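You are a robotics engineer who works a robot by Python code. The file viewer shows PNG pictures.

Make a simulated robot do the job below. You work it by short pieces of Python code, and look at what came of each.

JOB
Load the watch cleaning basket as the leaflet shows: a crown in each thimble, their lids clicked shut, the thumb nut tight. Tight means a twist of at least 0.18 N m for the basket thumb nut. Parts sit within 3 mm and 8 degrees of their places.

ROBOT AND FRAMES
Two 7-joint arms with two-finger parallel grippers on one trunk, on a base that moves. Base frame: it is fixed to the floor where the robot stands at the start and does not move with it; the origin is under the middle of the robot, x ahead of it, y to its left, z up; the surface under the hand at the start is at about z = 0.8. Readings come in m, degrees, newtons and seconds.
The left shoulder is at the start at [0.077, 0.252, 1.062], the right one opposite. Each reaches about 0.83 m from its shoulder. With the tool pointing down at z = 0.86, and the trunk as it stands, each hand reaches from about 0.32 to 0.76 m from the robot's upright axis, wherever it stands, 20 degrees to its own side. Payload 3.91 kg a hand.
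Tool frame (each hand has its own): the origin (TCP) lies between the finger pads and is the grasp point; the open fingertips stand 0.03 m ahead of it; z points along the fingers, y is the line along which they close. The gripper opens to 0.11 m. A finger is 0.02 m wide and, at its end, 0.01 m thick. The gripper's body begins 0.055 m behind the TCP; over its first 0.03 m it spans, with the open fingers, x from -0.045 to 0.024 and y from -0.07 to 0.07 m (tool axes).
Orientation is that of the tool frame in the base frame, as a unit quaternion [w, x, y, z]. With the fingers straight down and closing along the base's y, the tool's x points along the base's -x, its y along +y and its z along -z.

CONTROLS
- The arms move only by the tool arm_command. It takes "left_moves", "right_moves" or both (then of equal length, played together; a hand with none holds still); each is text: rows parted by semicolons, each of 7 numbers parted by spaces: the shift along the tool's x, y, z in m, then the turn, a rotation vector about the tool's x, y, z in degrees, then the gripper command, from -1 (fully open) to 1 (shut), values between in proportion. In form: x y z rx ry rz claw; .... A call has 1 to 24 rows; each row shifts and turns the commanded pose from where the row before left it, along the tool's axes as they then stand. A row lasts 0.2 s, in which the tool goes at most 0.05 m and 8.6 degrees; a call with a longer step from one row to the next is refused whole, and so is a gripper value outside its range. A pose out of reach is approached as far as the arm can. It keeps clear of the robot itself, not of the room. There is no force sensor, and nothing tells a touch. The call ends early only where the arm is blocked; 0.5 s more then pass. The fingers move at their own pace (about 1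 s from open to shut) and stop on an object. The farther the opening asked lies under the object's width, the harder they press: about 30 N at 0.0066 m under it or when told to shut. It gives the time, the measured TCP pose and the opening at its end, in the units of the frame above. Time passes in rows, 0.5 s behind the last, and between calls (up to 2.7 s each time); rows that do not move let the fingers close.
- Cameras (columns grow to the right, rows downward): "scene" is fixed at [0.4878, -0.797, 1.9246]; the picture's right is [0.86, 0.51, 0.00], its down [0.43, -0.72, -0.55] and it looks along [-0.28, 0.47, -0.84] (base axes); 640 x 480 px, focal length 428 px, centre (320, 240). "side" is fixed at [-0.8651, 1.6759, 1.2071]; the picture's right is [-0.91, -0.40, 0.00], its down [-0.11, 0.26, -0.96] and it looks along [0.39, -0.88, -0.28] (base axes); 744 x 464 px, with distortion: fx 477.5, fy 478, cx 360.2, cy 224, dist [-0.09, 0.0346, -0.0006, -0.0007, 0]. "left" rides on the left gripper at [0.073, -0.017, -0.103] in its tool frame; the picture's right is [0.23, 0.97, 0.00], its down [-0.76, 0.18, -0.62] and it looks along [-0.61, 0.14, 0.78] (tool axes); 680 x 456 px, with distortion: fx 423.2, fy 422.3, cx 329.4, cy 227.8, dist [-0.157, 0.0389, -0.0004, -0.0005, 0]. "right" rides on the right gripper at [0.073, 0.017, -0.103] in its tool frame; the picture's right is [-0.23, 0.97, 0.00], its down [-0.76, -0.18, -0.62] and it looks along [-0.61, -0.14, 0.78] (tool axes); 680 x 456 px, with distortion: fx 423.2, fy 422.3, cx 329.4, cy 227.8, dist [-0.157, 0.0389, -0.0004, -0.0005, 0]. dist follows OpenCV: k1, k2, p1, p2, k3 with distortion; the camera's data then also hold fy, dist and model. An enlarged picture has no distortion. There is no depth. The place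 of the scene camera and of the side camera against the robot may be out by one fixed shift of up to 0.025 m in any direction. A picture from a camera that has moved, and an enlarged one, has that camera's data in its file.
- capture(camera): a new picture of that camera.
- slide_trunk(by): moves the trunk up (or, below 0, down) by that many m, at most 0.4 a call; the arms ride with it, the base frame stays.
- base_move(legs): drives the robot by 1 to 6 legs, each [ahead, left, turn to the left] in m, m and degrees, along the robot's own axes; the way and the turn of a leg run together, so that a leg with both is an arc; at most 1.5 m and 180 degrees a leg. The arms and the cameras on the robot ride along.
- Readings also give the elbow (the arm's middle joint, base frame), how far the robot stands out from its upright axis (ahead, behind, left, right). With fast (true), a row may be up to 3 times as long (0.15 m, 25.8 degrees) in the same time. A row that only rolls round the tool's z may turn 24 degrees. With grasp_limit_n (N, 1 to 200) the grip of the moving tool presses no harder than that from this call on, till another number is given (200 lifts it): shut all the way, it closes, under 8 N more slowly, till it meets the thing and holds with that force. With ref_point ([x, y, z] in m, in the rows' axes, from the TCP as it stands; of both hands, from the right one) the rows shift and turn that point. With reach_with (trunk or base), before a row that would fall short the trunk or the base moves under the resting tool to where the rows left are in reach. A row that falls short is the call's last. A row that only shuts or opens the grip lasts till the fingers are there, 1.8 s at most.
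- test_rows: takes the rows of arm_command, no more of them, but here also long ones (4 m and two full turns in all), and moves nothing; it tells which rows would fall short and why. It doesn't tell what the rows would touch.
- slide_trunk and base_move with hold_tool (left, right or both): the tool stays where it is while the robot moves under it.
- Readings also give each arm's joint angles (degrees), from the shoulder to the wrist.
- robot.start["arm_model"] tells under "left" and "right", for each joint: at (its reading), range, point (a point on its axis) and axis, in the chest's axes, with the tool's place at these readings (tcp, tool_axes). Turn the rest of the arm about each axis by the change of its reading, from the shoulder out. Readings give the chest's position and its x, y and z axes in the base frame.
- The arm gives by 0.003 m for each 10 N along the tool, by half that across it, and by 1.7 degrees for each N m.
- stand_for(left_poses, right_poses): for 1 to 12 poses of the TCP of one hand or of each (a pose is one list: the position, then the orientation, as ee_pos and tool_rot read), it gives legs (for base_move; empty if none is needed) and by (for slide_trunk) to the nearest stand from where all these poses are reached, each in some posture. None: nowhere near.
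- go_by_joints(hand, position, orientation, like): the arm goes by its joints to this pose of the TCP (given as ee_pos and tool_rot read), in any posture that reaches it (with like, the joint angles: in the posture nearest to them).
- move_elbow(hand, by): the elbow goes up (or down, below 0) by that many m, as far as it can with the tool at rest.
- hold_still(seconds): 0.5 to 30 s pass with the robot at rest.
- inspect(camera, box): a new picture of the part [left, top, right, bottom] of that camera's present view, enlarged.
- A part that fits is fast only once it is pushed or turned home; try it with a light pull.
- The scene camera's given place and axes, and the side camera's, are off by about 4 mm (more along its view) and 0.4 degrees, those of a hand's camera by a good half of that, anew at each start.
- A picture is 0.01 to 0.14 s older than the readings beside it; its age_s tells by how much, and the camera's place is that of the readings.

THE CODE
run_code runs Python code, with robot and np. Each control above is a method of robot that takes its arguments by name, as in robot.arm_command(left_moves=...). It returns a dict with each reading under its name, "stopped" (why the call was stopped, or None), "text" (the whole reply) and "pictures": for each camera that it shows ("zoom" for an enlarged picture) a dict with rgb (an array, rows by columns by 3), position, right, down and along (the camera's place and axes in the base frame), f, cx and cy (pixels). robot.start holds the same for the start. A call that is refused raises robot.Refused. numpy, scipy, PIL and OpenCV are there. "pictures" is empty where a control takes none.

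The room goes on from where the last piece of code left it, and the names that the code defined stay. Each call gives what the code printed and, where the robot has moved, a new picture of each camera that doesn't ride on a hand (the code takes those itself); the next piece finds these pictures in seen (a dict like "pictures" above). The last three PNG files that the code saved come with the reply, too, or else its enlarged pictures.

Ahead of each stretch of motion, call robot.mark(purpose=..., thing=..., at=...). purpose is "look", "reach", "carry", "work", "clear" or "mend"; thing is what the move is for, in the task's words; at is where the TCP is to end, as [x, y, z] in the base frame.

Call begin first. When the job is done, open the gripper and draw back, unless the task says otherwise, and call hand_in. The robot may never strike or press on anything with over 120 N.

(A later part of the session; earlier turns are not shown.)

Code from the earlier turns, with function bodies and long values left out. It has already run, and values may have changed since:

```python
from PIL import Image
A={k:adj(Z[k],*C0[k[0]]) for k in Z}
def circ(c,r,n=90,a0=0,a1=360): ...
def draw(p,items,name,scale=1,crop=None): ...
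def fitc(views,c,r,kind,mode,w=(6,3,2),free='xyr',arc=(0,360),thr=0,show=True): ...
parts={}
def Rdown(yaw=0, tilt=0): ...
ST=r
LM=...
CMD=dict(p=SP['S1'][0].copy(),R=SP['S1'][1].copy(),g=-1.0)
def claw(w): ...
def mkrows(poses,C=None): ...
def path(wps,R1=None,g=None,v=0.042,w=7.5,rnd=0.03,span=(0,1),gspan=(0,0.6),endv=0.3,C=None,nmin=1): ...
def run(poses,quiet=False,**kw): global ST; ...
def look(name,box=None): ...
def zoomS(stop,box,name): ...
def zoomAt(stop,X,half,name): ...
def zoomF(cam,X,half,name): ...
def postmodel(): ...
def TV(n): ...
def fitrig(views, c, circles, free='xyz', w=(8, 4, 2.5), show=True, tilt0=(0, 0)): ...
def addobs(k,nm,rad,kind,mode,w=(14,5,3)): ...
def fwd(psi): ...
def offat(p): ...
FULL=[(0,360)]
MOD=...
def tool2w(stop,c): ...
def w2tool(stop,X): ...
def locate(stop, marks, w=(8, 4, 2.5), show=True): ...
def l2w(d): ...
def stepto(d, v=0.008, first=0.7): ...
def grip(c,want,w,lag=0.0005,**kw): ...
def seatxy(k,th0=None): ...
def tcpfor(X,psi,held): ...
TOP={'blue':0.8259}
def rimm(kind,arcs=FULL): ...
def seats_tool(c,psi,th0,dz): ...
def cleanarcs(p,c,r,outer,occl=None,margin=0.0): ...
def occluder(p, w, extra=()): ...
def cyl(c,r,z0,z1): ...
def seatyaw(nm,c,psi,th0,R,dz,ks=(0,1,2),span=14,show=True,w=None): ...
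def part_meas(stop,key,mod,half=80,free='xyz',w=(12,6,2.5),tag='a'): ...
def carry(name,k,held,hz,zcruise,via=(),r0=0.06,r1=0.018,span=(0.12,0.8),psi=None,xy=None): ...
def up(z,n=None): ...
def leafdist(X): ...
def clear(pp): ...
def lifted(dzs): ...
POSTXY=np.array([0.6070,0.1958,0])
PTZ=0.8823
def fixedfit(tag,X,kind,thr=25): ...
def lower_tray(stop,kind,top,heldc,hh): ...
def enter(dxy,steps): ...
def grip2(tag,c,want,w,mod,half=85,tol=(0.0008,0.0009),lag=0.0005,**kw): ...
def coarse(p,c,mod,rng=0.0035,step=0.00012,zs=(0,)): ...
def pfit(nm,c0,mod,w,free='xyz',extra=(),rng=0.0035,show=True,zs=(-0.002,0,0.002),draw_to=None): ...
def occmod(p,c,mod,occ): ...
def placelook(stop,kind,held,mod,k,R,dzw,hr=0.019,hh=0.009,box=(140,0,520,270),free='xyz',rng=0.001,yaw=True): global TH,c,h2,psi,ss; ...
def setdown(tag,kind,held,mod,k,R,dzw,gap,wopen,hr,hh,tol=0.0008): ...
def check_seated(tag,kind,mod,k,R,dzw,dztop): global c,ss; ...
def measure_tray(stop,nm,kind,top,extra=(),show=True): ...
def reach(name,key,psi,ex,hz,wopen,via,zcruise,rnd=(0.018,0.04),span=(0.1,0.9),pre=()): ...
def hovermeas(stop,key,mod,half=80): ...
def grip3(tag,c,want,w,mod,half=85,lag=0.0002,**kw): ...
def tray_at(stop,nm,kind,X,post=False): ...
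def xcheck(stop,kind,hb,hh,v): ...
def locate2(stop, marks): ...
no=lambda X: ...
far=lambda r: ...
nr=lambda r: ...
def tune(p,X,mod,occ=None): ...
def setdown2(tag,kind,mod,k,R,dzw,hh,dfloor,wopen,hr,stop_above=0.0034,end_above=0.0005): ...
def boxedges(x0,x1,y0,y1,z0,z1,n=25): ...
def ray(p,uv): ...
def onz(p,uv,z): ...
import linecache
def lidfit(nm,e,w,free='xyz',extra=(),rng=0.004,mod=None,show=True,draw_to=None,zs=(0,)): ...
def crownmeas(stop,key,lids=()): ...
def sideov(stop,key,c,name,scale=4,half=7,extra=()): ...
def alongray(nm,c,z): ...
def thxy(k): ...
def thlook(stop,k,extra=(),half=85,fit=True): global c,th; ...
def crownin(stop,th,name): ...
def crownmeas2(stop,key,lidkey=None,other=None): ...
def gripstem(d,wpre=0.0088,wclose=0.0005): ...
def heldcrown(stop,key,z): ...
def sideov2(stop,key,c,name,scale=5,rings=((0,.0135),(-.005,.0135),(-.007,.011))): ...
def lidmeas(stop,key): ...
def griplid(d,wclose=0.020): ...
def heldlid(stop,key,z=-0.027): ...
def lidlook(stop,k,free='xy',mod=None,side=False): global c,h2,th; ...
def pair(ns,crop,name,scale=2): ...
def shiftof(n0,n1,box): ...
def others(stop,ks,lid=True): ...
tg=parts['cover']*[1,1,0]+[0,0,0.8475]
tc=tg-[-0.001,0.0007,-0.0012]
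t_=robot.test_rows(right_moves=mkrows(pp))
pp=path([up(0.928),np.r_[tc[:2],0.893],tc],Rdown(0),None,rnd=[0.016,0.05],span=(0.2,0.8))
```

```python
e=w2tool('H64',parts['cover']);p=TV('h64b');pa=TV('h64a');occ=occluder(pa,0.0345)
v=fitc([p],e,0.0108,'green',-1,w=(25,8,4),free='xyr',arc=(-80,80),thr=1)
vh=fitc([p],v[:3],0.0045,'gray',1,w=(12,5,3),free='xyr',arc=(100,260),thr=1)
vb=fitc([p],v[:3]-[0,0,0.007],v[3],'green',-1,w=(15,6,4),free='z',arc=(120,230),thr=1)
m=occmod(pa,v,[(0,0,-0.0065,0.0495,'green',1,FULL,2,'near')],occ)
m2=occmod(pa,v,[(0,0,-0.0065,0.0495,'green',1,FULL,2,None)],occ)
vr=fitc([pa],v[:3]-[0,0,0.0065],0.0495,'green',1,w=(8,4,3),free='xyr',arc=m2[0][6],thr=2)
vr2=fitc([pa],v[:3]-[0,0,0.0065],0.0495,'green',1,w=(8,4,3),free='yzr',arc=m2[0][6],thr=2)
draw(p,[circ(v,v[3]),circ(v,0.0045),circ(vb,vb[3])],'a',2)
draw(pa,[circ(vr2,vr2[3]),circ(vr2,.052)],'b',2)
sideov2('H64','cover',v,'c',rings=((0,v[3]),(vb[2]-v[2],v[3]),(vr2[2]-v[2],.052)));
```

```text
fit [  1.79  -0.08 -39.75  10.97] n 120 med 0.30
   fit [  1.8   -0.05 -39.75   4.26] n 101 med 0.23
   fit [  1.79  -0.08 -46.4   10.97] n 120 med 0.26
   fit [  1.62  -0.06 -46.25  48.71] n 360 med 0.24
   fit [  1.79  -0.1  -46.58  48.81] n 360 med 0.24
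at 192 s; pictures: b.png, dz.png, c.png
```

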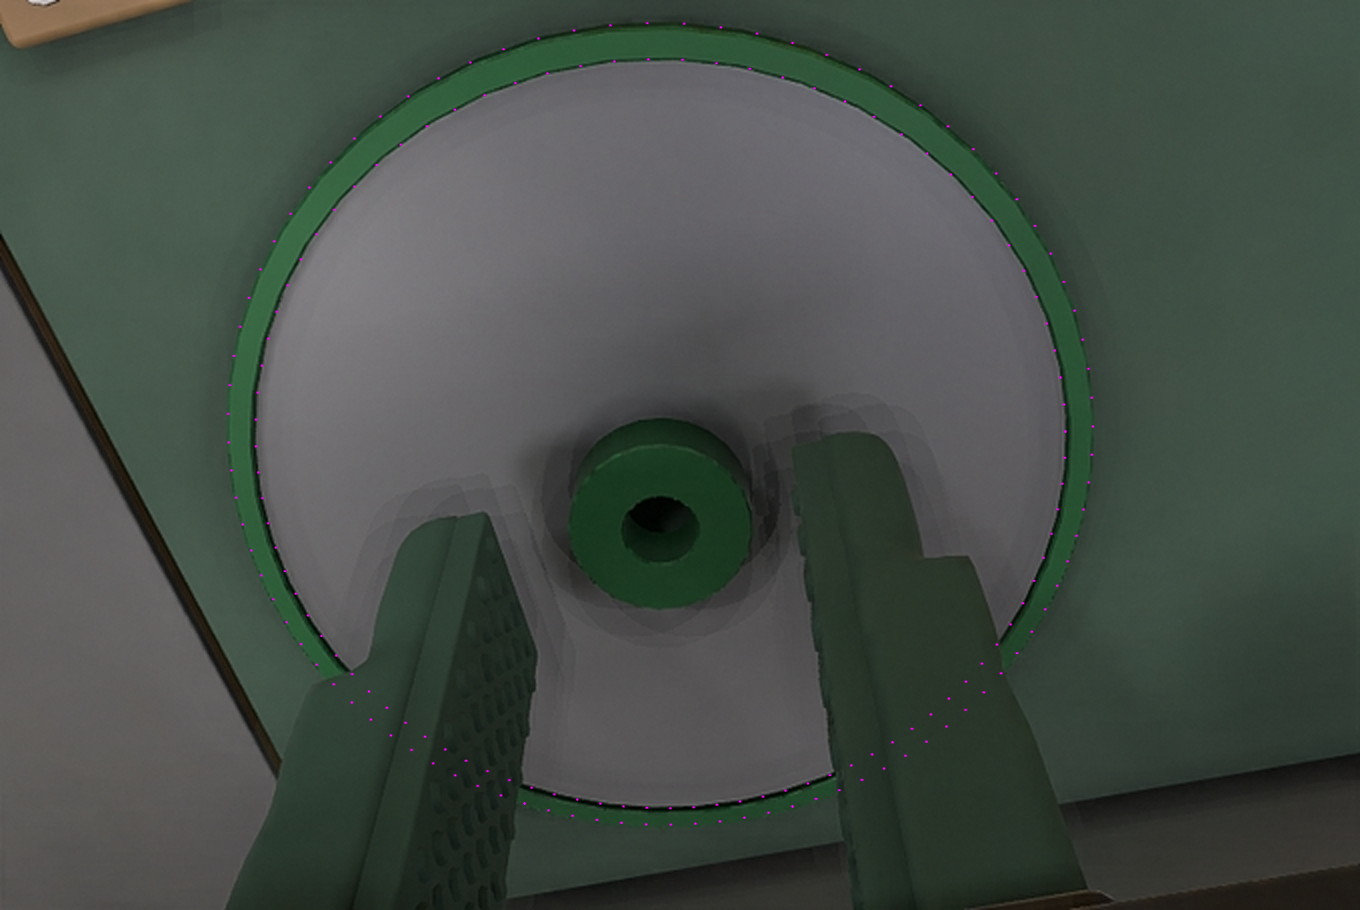

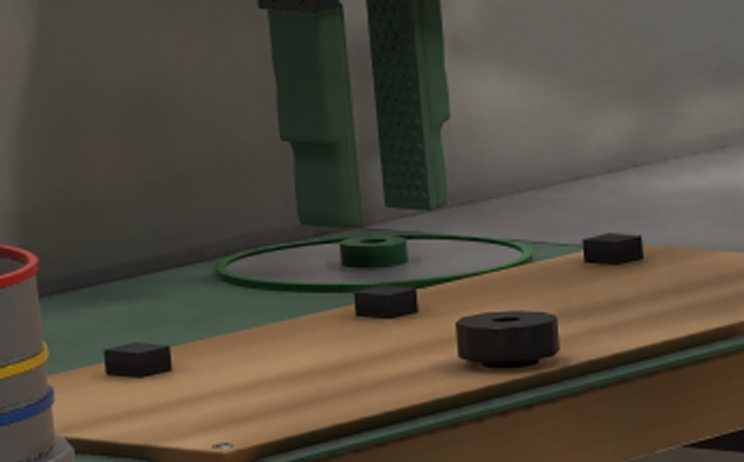

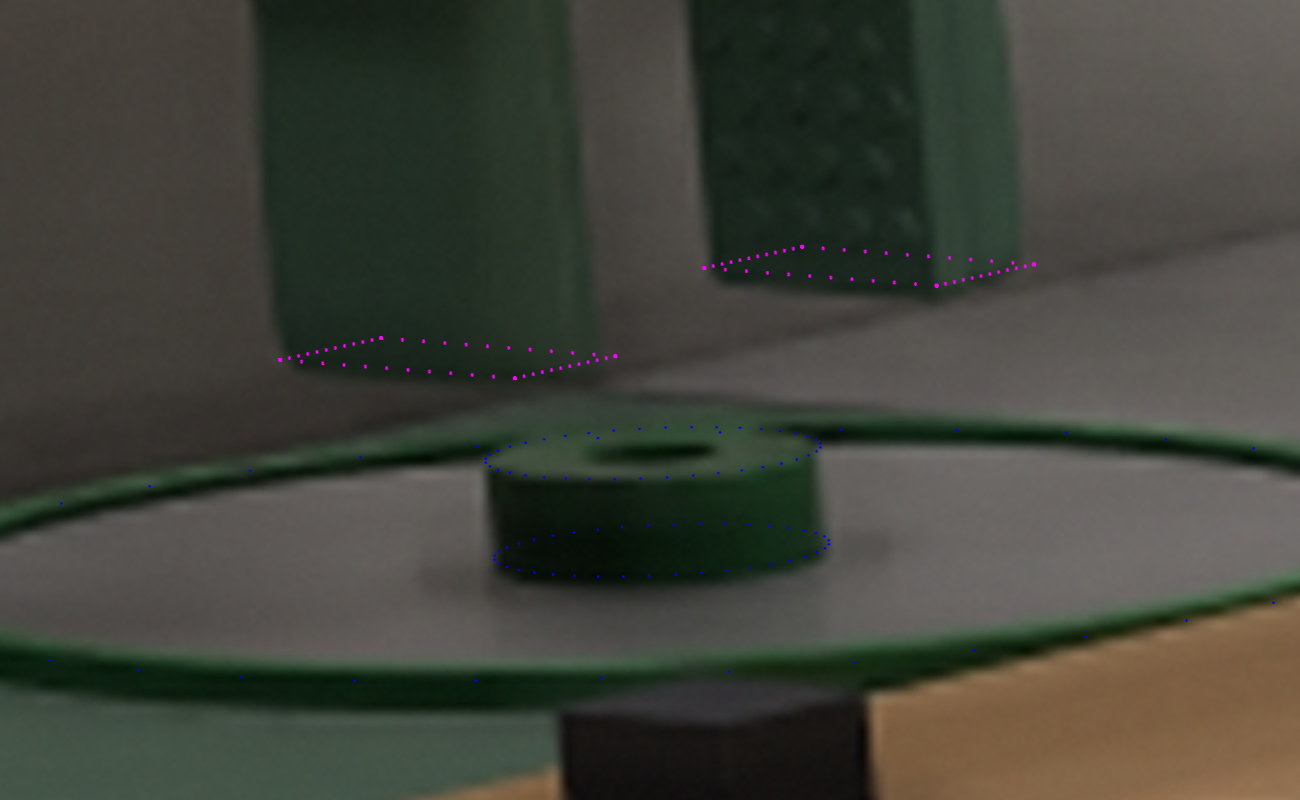

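```python
MOD['cov']=[(0,0,-0.0002,0.01097,'green',-1,FULL,1,'far'),(0,0,-0.0068,0.01097,'green',-1,FULL,1,'out_near')]
MCR=[(0,0,-0.0068,0.04875,'green',1,FULL,2,None)]
pp=stepto(np.array([0.0013,-0.0,-0.0142]));pp+=[(pp[-1][0],CMD['R'],claw(0.0155))];run(pp)
def covermeas(stop,c0):
    nm=stop.lower()+'a';zoomS(stop,[140,0,520,290],nm);w=ST['right_width']
    v=pfit(nm,c0,MCR,w,'xyz',rng=0.003);v5=pfit(nm,v,MCR,w,'xyzab',rng=0)
    n2=stop.lower()+'b';zoomAt(stop,tool2w(stop,v[:3]-[0,0,0.004]),55,n2);vh=pfit(n2,v,MOD['cov'],w,'xy',rng=0.001)
    draw(TV(n2),[circ(vh,.01097),circ(vh,.00425,40),circ(vh[:3]-[0,0,.0068],.01097)],'b',2);return vh[:3]
look('G19');hb=covermeas('G19',np.array([0,0,-0.0255]));print(hb*1000)
sideov2('G19','cover',hb,'a',rings=((0,.011),(-.007,.011)));
```

```text
t 193.4 rows 4 cmd [ 746.  -180.   834.5] yaw 0.0 err [-3.4  2.2 -1.4] [-0.23  0.11 -0.11] w 0.0198 q [109.0, 83.5, -82.3, 104.0, -92.7, 85.2, -130.7] elb [0.5186, -0.388, 1.0522] stop None
G19 picpose-cmd [-3.4  0.9 -1.8] [ 0.    0.15 -0.08]
   rig [  0.96   0.05 -25.71] tilt/yaw [0. 0. 0.] n 93 med 0.25
   rig [  0.96   0.04 -25.51] tilt/yaw [0.13 0.39 0.  ] n 93 med 0.24
   rig [  1.     0.09 -25.71] tilt/yaw [0. 0. 0.] n 64 med 0.56
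[  1.0024   0.0945 -25.7068]
at 193 s; pictures: scene, side, b.png, dz.png, a.png
```

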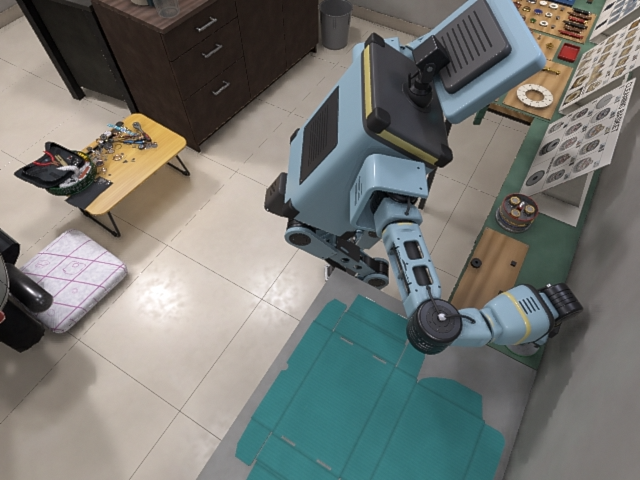

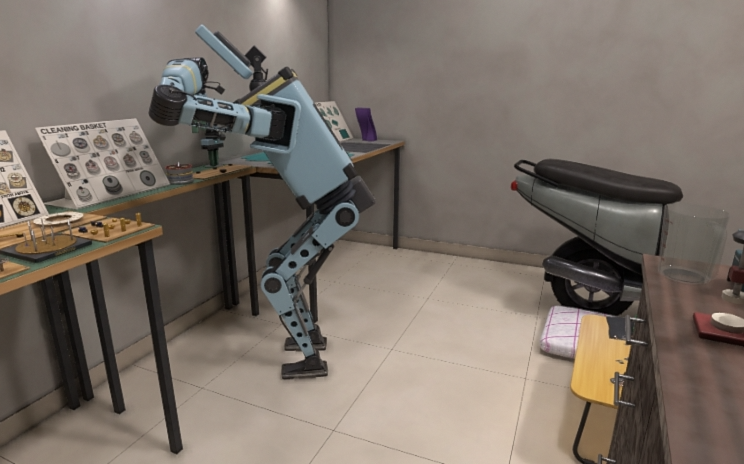

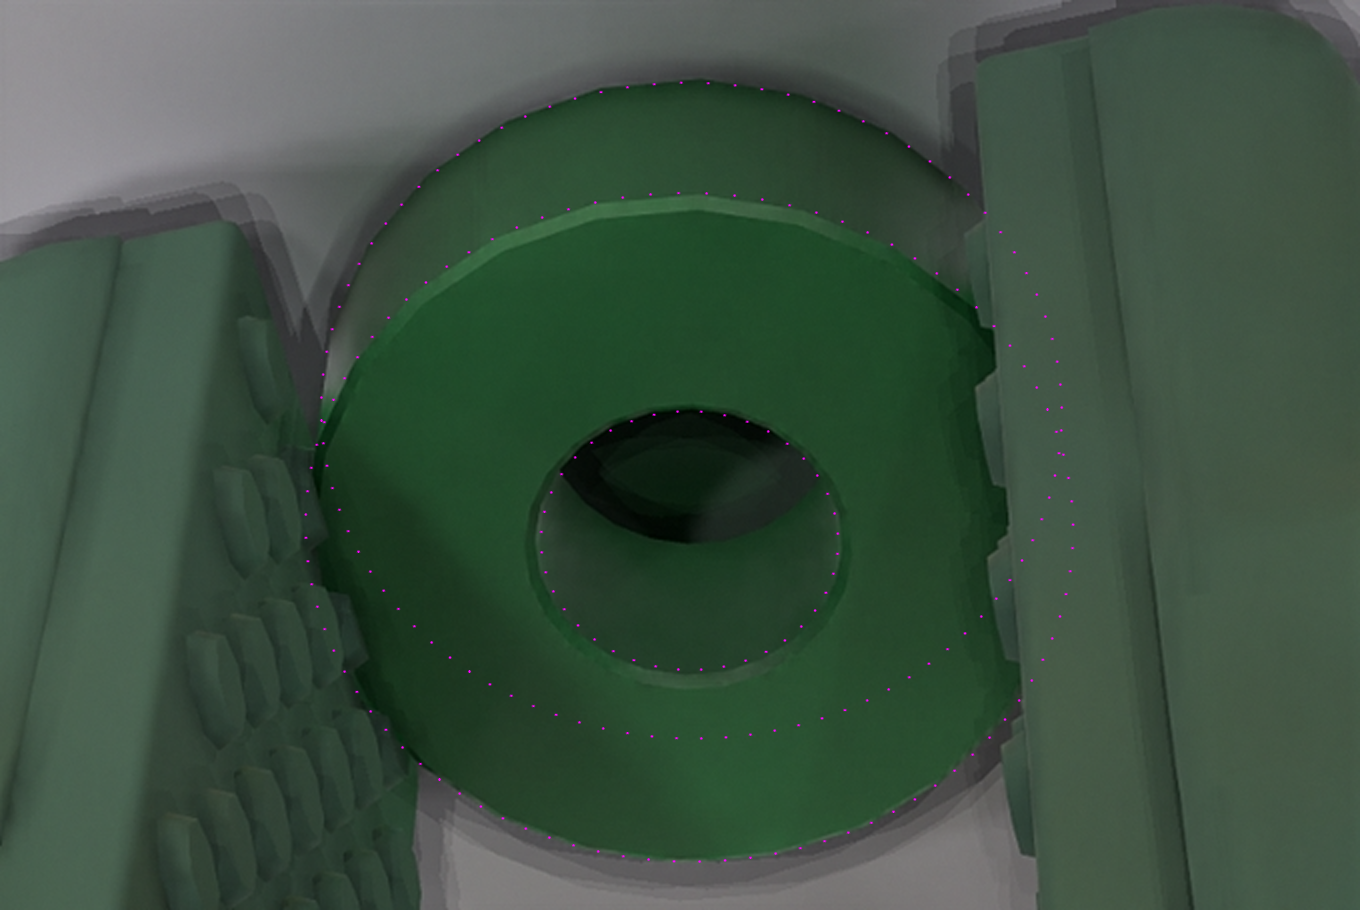

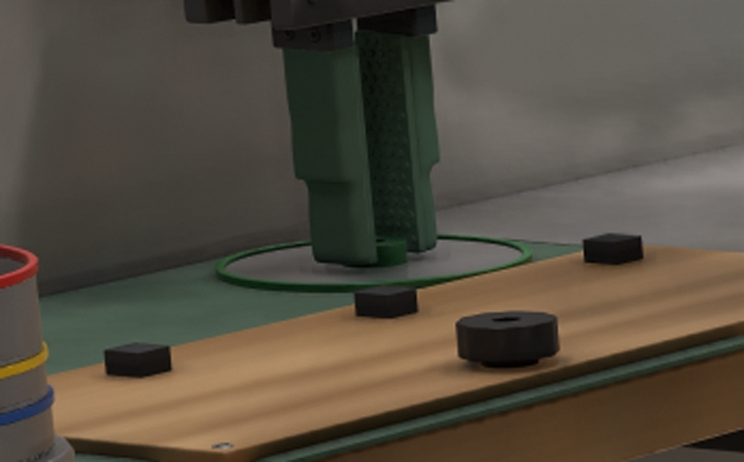

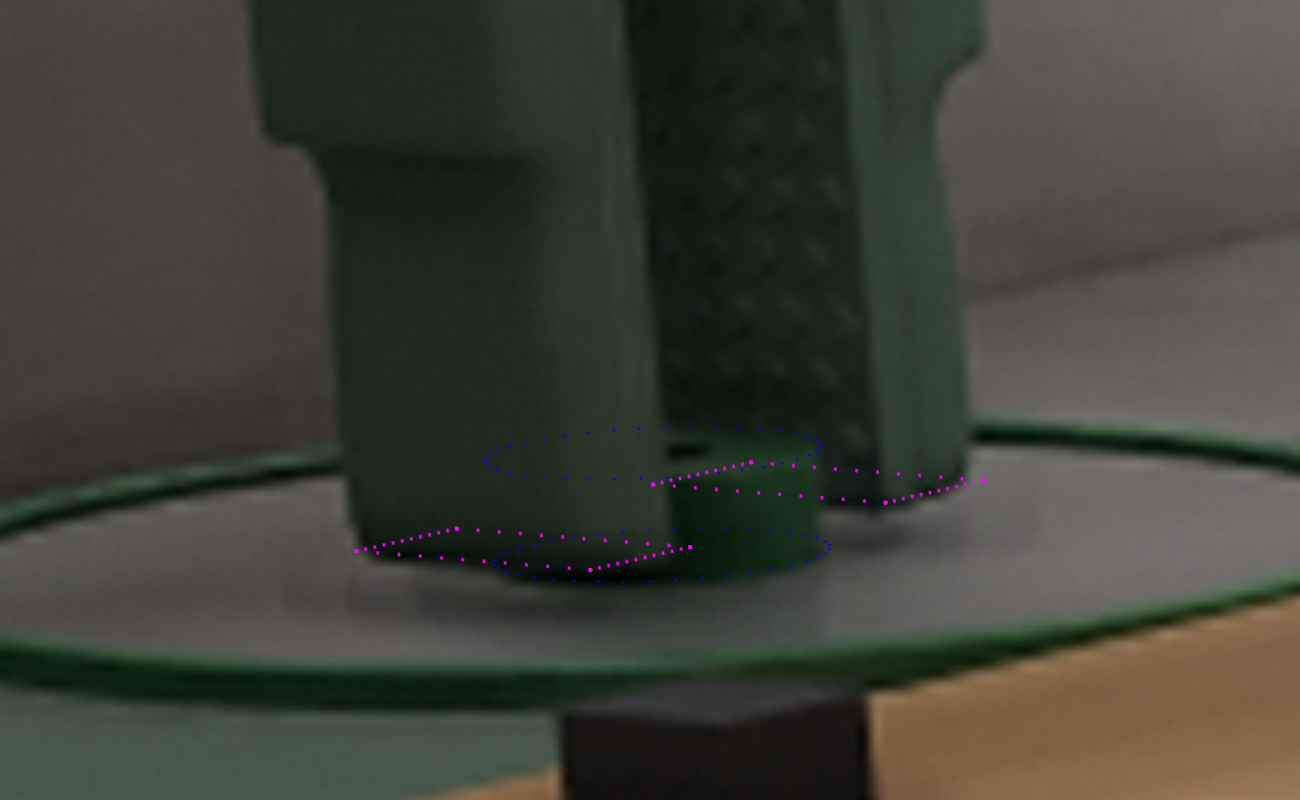

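```python
psi=0;tg=tcpfor(POSTXY,psi,hb)+[0,0,PTZ-hb[2]+0.009+0.005];OFFPOST=np.array([-0.001,0.0008,-0.0008]);tc=tg-OFFPOST
robot.mark(purpose='carry',thing='green cover',at=[float(tg[0]),float(tg[1]),0.899])
p1,C=lifted([0.006])
pp=p1+path([np.r_[C['p'][:2]-[0.004,0],0.915],tc+[0,0,0.016],tc],Rdown(psi),rnd=[0.06,0.016],v=0.042,C=C)
print(clear(pp));print([np.round(p*1000) for p,_,_ in pp]);run(pp);look('H65');hb=covermeas('H65',hb)
X=tool2w('H65',hb)-[0,0,0.0055];print(X*1000)
zoomF('scene',X,28,'sh65');zoomF('side',X-[0,0,0.012],24,'dh65');zoomS('H65',[180,0,470,110],'h65c')
M=Image.new('RGB',(1424,944));M.paste(Image.open('sh65.png'),(0,0));M.paste(Image.open('dh65.png'),(680,0));M.paste(Image.open('h65a.png'),(0,484));M.paste(Image.open('h65c.png'),(700,484));M.save('a.png')
```

```text
[385, 385, 382, 364, 329, 292, 254, 217, 179, 143, 109, 80, 65, 62, 56]
[array([ 746., -180.,  840.]), array([ 745., -180.,  852.]), array([ 743., -178.,  876.]), array([ 736., -161.,  906.]), array([ 722., -126.,  918.]), array([709., -88., 921.]), array([695., -51., 923.]), array([682., -13., 926.]), array([668.,  24., 928.]), array([655.,  62., 930.]), array([641.,  99., 933.]), array([628., 137., 935.]), array([616., 170., 937.]), array([608., 192., 934.]), array([607., 195., 923.])]
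t 196.8 rows 15 cmd [607.  194.9 922.8] yaw 0.0 err [ 0.3  3.9 -1.9] [-0.23  0.11 -0.11] w 0.0198 q [124.1, 28.7, -83.8, 101.3, -86.9, 96.6, -78.4] elb [0.64, -0.1065, 1.0755] stop None
H65 picpose-cmd [-1.2  3.3 -1.6] [-0.08  0.17 -0.09]
   rig [  0.97   0.06 -25.58] tilt/yaw [0. 0. 0.] n 93 med 0.26
   rig [  0.96   0.03 -25.36] tilt/yaw [0.23 0.49 0.  ] n 93 med 0.24
   rig [  0.96   0.09 -25.58] tilt/yaw [0. 0. 0.] n 56 med 0.51
[607.4322 198.5329 889.9708]
at 197 s; pictures: scene, side, dh65.png, h65c.png, a.png
```

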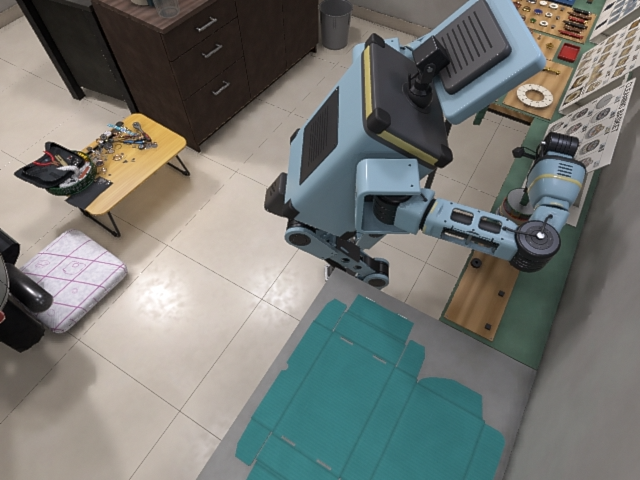

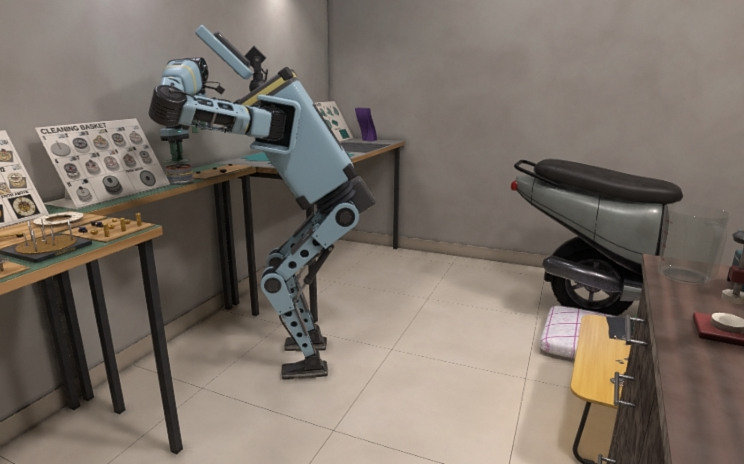

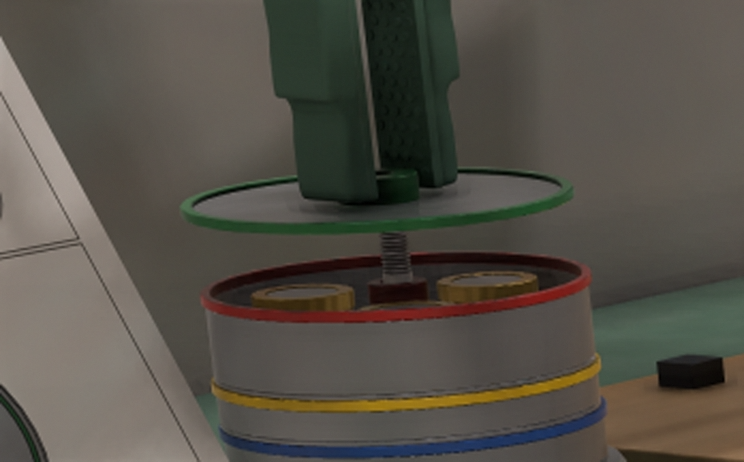

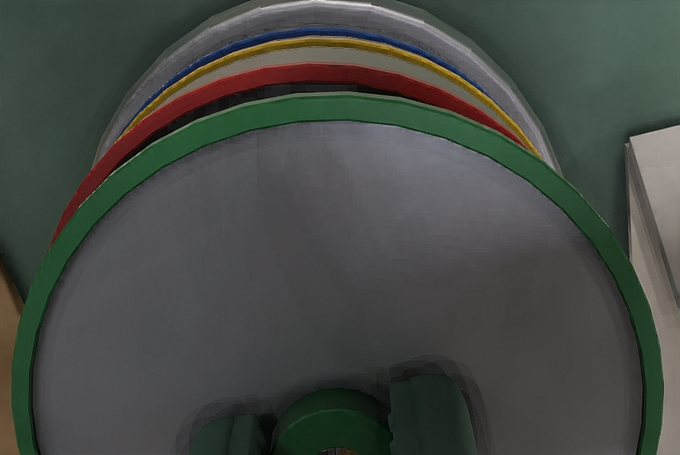

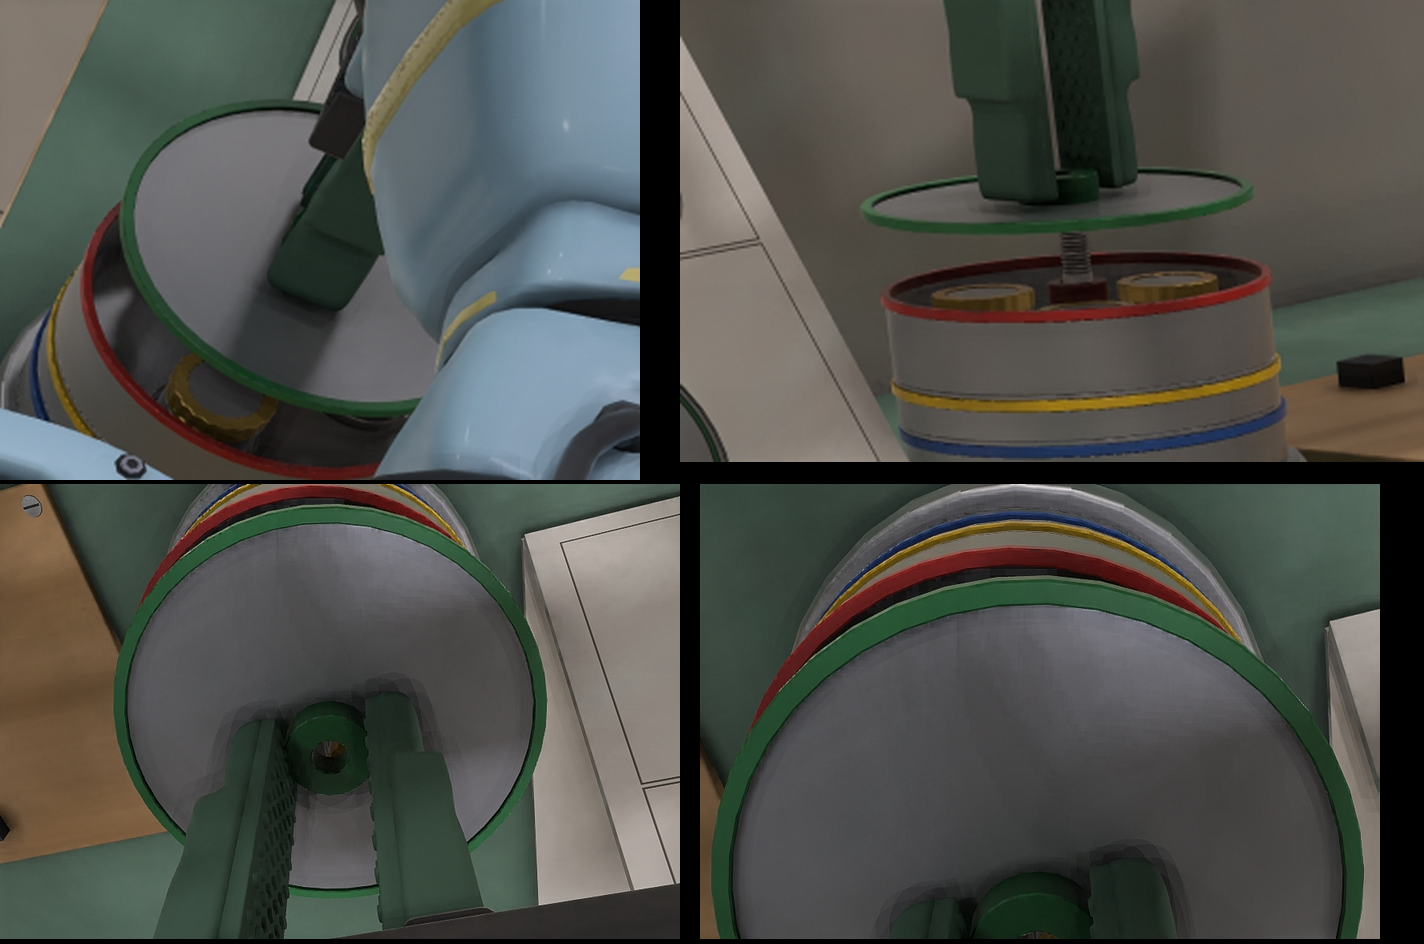

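```python
def covercheck(stop,hb):
    X=tool2w(stop,hb)-[0,0,0.0075];t=stop.lower()
    zoomF('scene',X-[0,0,0.01],28,'s'+t);zoomF('side',X-[0,0,0.012],24,'d'+t)
    v=fitc([A['d'+t]],X,0.0503,'green','r',w=(14,6,4),free='xz',thr=12,show=False)
    v=fitc([A['s'+t],A['d'+t]],v[:3],0.0503,'green','r',w=(12,6,4),free='xyzr',thr=12)
    vb=fitc([A['s'+t],A['d'+t]],[0.607,0.1955,TOP['red']-0.001],0.0509,'red','r',w=(6,4,4),free='xyzr',thr=25)
    nm=t+'c';zoomS(stop,[180,0,470,110],nm);p=TV(nm);c=w2tool(stop,POSTXY+[0,0,TOP['red']]);c[2]=hb[2]-0.0075-(v[2]-vb[2])+0.001
    occ=occluder(p,ST['right_width'],[cyl(hb,.0518,hb[2]-0.009,hb[2]-0.006)])
    M=[(0,0,-0.0022,0.05197,'red',-1,FULL,3,'out_near'),(0,0,-0.0002,0.0495,'red',1,FULL,3,'near')]
    c=coarse(p,c,occmod(p,c,M,occ),0.004,0.0002);c=fitrig(p,c[:3],occmod(p,c,M,occ),'xy',w=(4,3))
    print('by hand cam, world',(tool2w(stop,c)-tool2w(stop,hb))*1000,' by fixed cams',(vb[:3]-v[:3])*1000)
    draw(A['s'+t],[circ(v,v[3]),circ(vb,vb[3])],'c',2)
    draw(p,[circ(c[:3]-[0,0,.0022],.05197,200),circ(c,.0495,200)],'a',2);return c[:3],v,vb
c,v,vb=covercheck('H65',hb)
zoomAt('H65',tool2w('H65',hb),25,'h65d');P=c+[0,0,PTZ-TOP['red']]
draw(TV('h65d'),[circ(P,.0027,40),circ(P-[0,0,.001],.0037,40),(circ(hb-[0,0,.009],.0044,40),(0,255,255)),(circ(hb,.0044,40),(0,255,255))],'b',2);print(P*1000)
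```

```text
fit [608.7  198.36 887.66  50.89] n 147 med 0.66
   fit [607.81 196.07 862.61  51.29] n 131 med 0.52
   rig [  0.73  -2.91 -57.13] tilt/yaw [0. 0. 0.] n 14 med 0.21
by hand cam, world [ -0.3078  -3.0847 -31.5391]  by fixed cams [ -0.892   -2.2961 -25.0481]
[  0.7331  -2.911  -38.8317]
at 197 s; pictures: a.png, h65d.png, b.png
```

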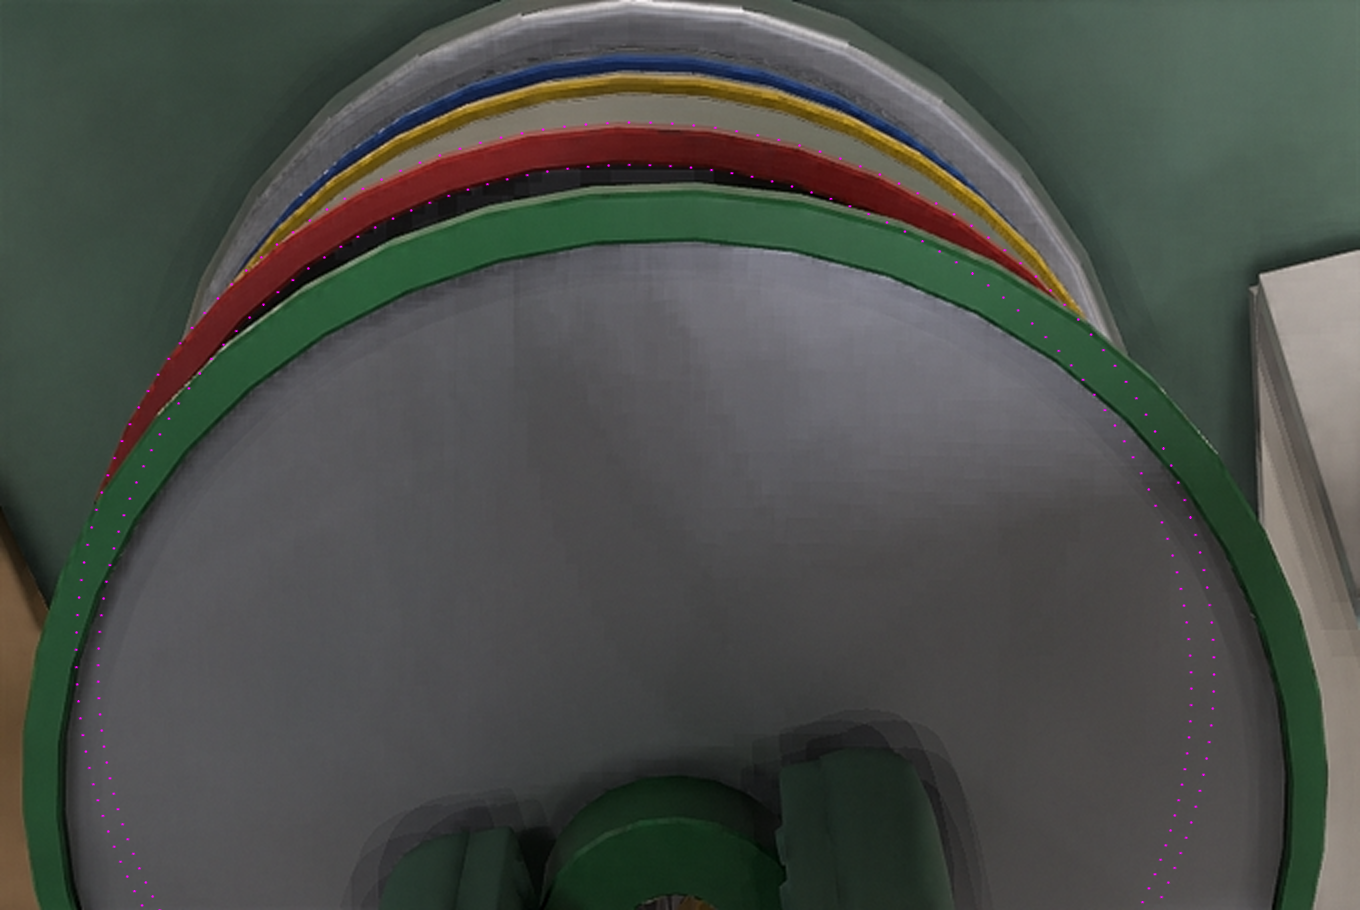

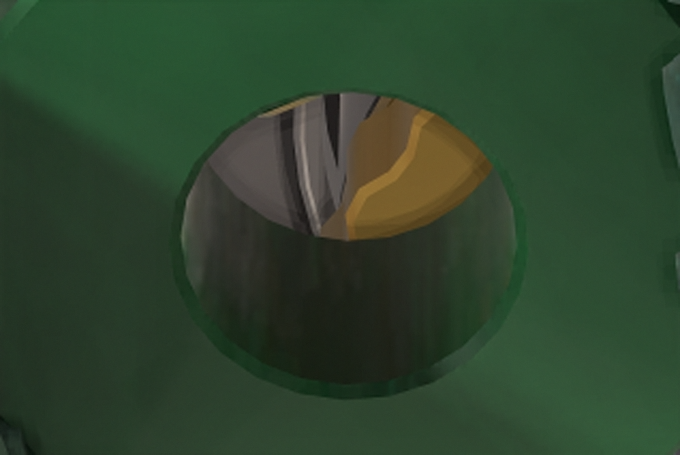

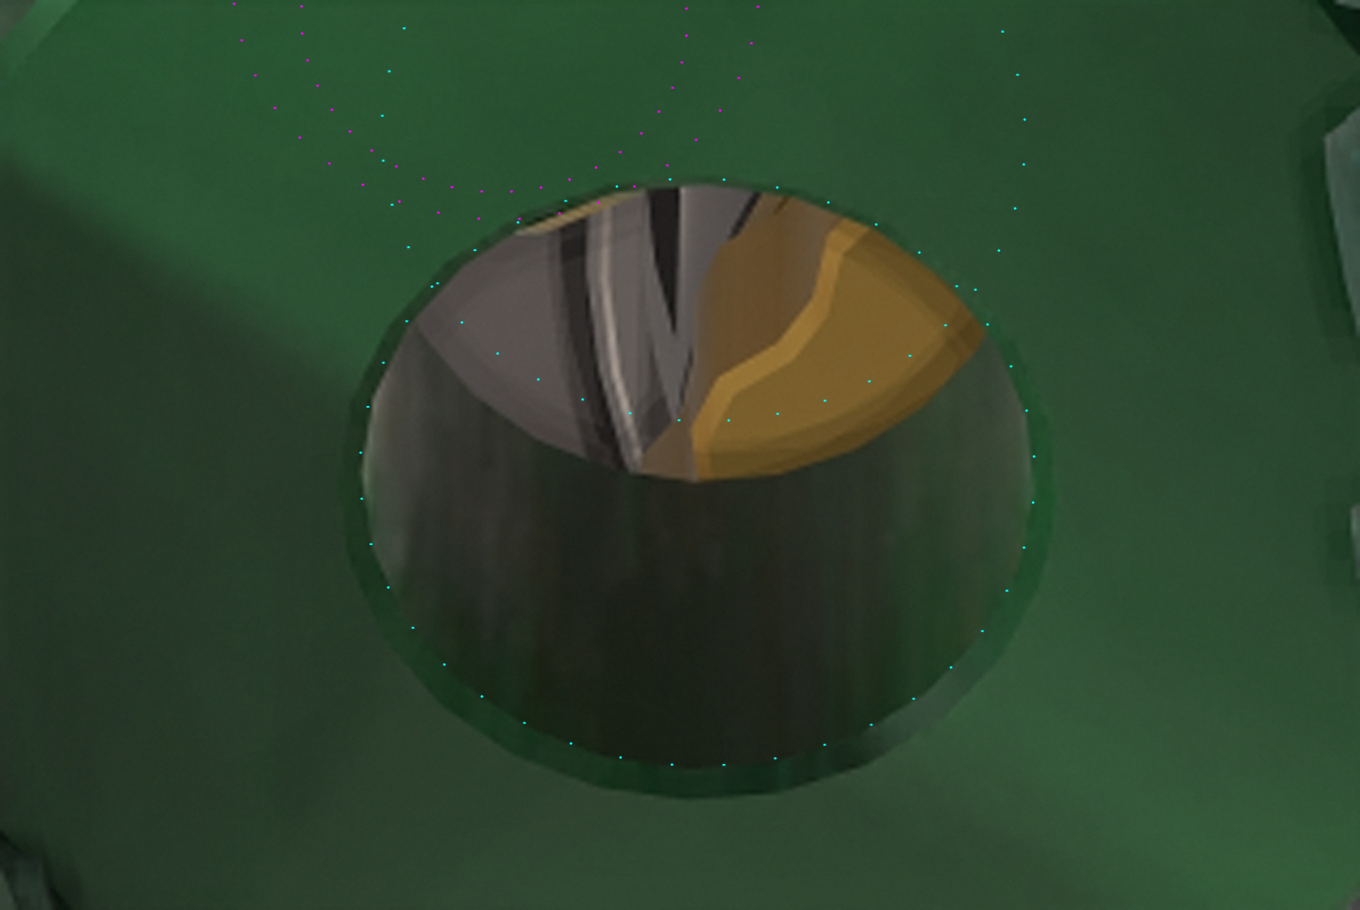

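```python
enter([-0.0002,-0.0023],(1.2,2.5))
look('H66');hb=covermeas('H66',hb);c,v,vb=covercheck('H66',hb)
def holeview(stop,P,name='b'):
    nm=stop.lower()+'d';zoomAt(stop,tool2w(stop,hb),25,nm)
    draw(TV(nm),[circ(P,.0027,40),circ(P-[0,0,.001],.0037,40),(circ(hb-[0,0,.008],.0044,40),(0,255,255))],name,2)
P=c+[0,0,PTZ-TOP['red']];holeview('H66',P);print((P-hb)*1000)
```

```text
t 197.4 rows 2 cmd [606.8 192.6 920.3] yaw 0.0 err [-1.3  4.5  0.6] [-0.23  0.11 -0.11] w 0.0198 q [124.0, 29.3, -83.8, 102.1, -86.9, 96.6, -78.2] elb [0.6386, -0.1067, 1.0731] stop None
H66 picpose-cmd [-1.4  3.7 -0.1] [ 0.01  0.09 -0.05]
   rig [  0.97   0.07 -25.55] tilt/yaw [0. 0. 0.] n 93 med 0.26
   rig [  0.97   0.03 -25.36] tilt/yaw [0.26 0.49 0.  ] n 93 med 0.22
   rig [  0.94   0.1  -25.55] tilt/yaw [0. 0. 0.] n 63 med 0.51
   fit [607.91 195.07 886.42  51.11] n 144 med 0.66
   fit [607.79 195.88 862.67  51.24] n 126 med 0.50
   rig [  1.72   0.27 -55.8 ] tilt/yaw [0. 0. 0.] n 12 med 0.26
by hand cam, world [  0.7272   0.1078 -30.2548]  by fixed cams [ -0.1128   0.8081 -23.7531]
[  0.7823   0.1676 -11.9531]
at 197 s; pictures: scene, side, a.png, h66d.png, b.png
```

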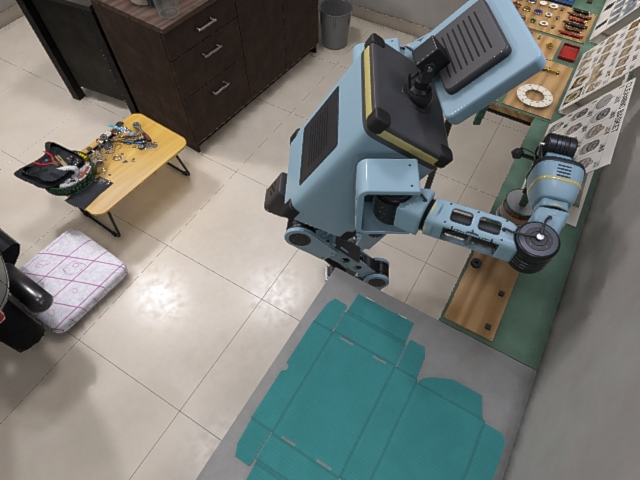

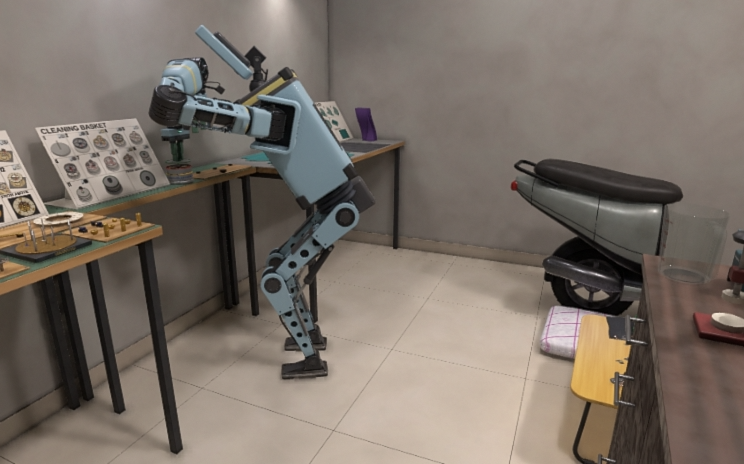

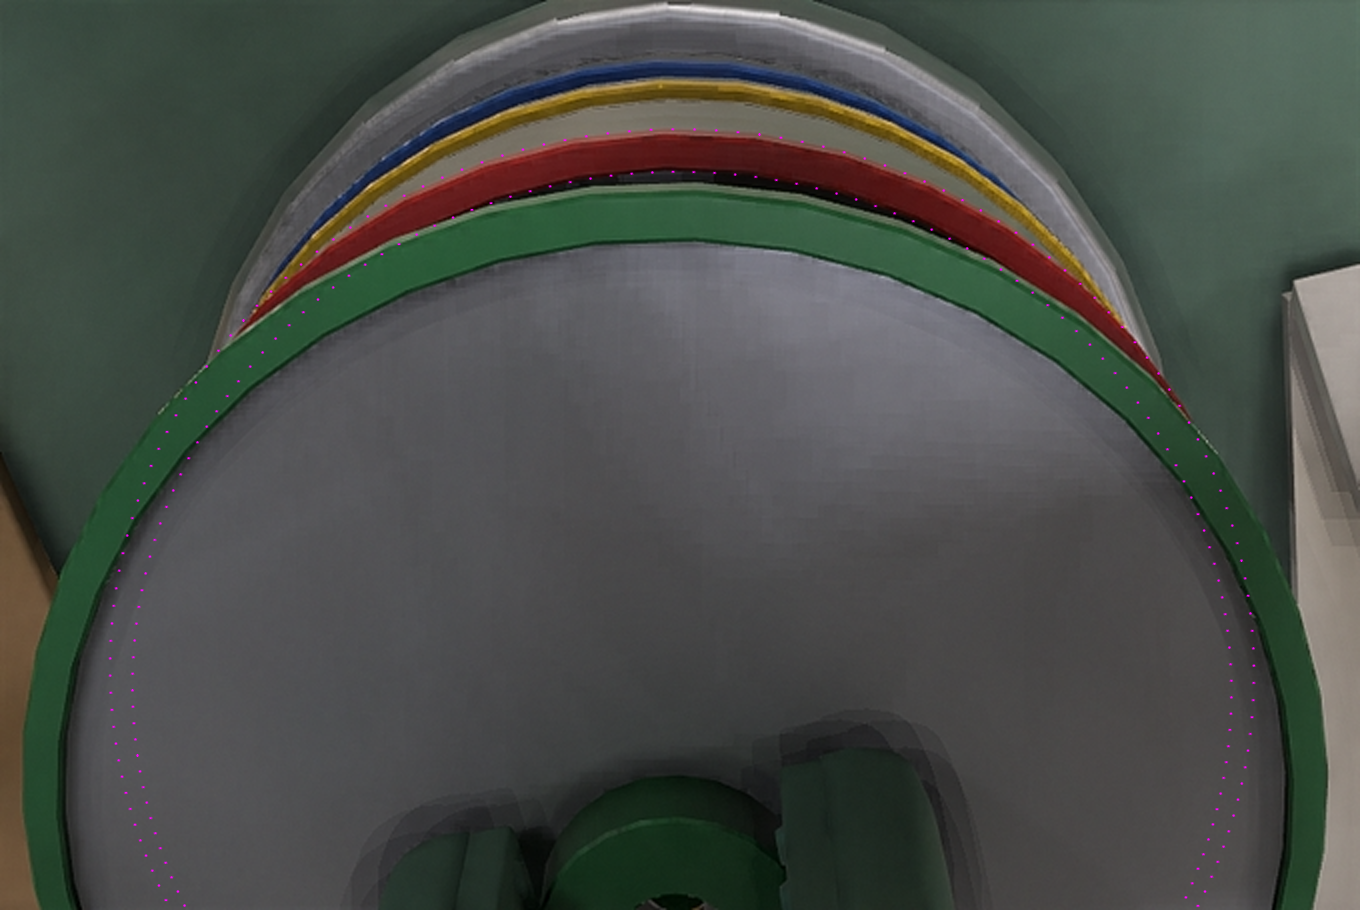

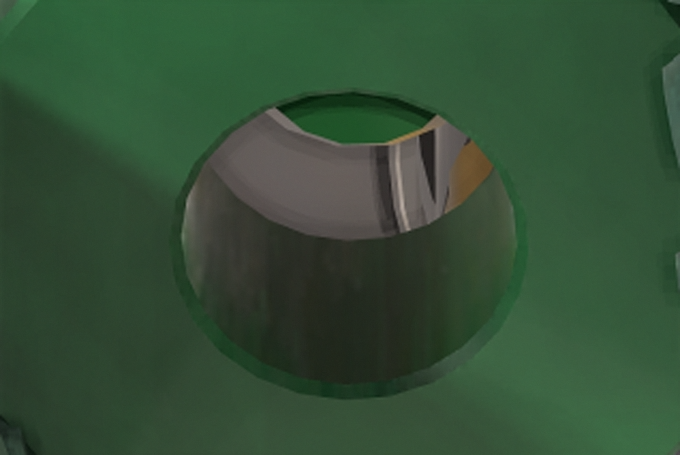

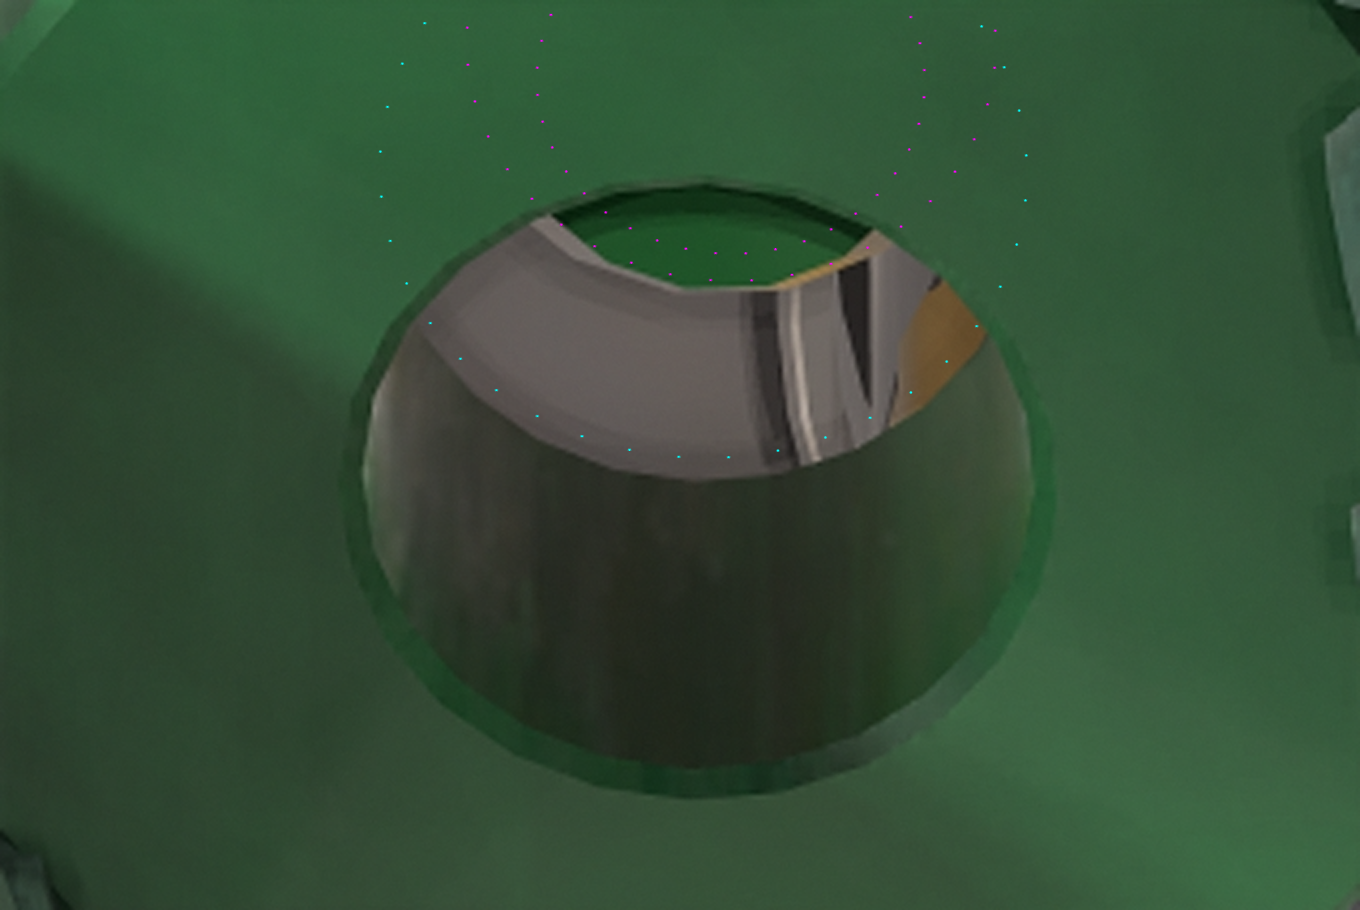

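```python
enter([0.0007,0.0001],(1.0,3.2,6,9))
look('H67');hb=covermeas('H67',hb)
zoomAt('H67',tool2w('H67',hb),25,'h67d');X=tool2w('H67',hb)-[0,0,0.0075];zoomF('side',X-[0,0,0.008],24,'dh67')
v2=fitc([A['dh67']],v[:3]-[0,0,0.009],0.051,'green','r',w=(14,6,4),free='xz',thr=12);print((v2-v)[:3]*1000)
```

```text
t 198.5 rows 4 cmd [607.5 192.7 911.3] yaw 0.0 err [-1.   3.1 -0.2] [-0.23  0.11 -0.11] w 0.0198 q [123.1, 29.4, -84.3, 102.2, -87.8, 95.9, -78.3] elb [0.6407, -0.112, 1.069] stop None
H67 picpose-cmd [-2.   2.7 -0.5] [-0.06  0.1  -0.1 ]
   rig [  0.95   0.05 -25.47] tilt/yaw [0. 0. 0.] n 93 med 0.26
   rig [  0.97   0.04 -25.31] tilt/yaw [0.19 0.53 0.  ] n 93 med 0.21
   rig [  0.9    0.11 -25.47] tilt/yaw [0. 0. 0.] n 63 med 0.30
   fit [608.4  195.07 877.62  51.  ] n 96 med 0.48
[ 0.495   0.     -8.8032]
at 199 s; pictures: scene, side, b.png, h67d.png, dh67.png
```

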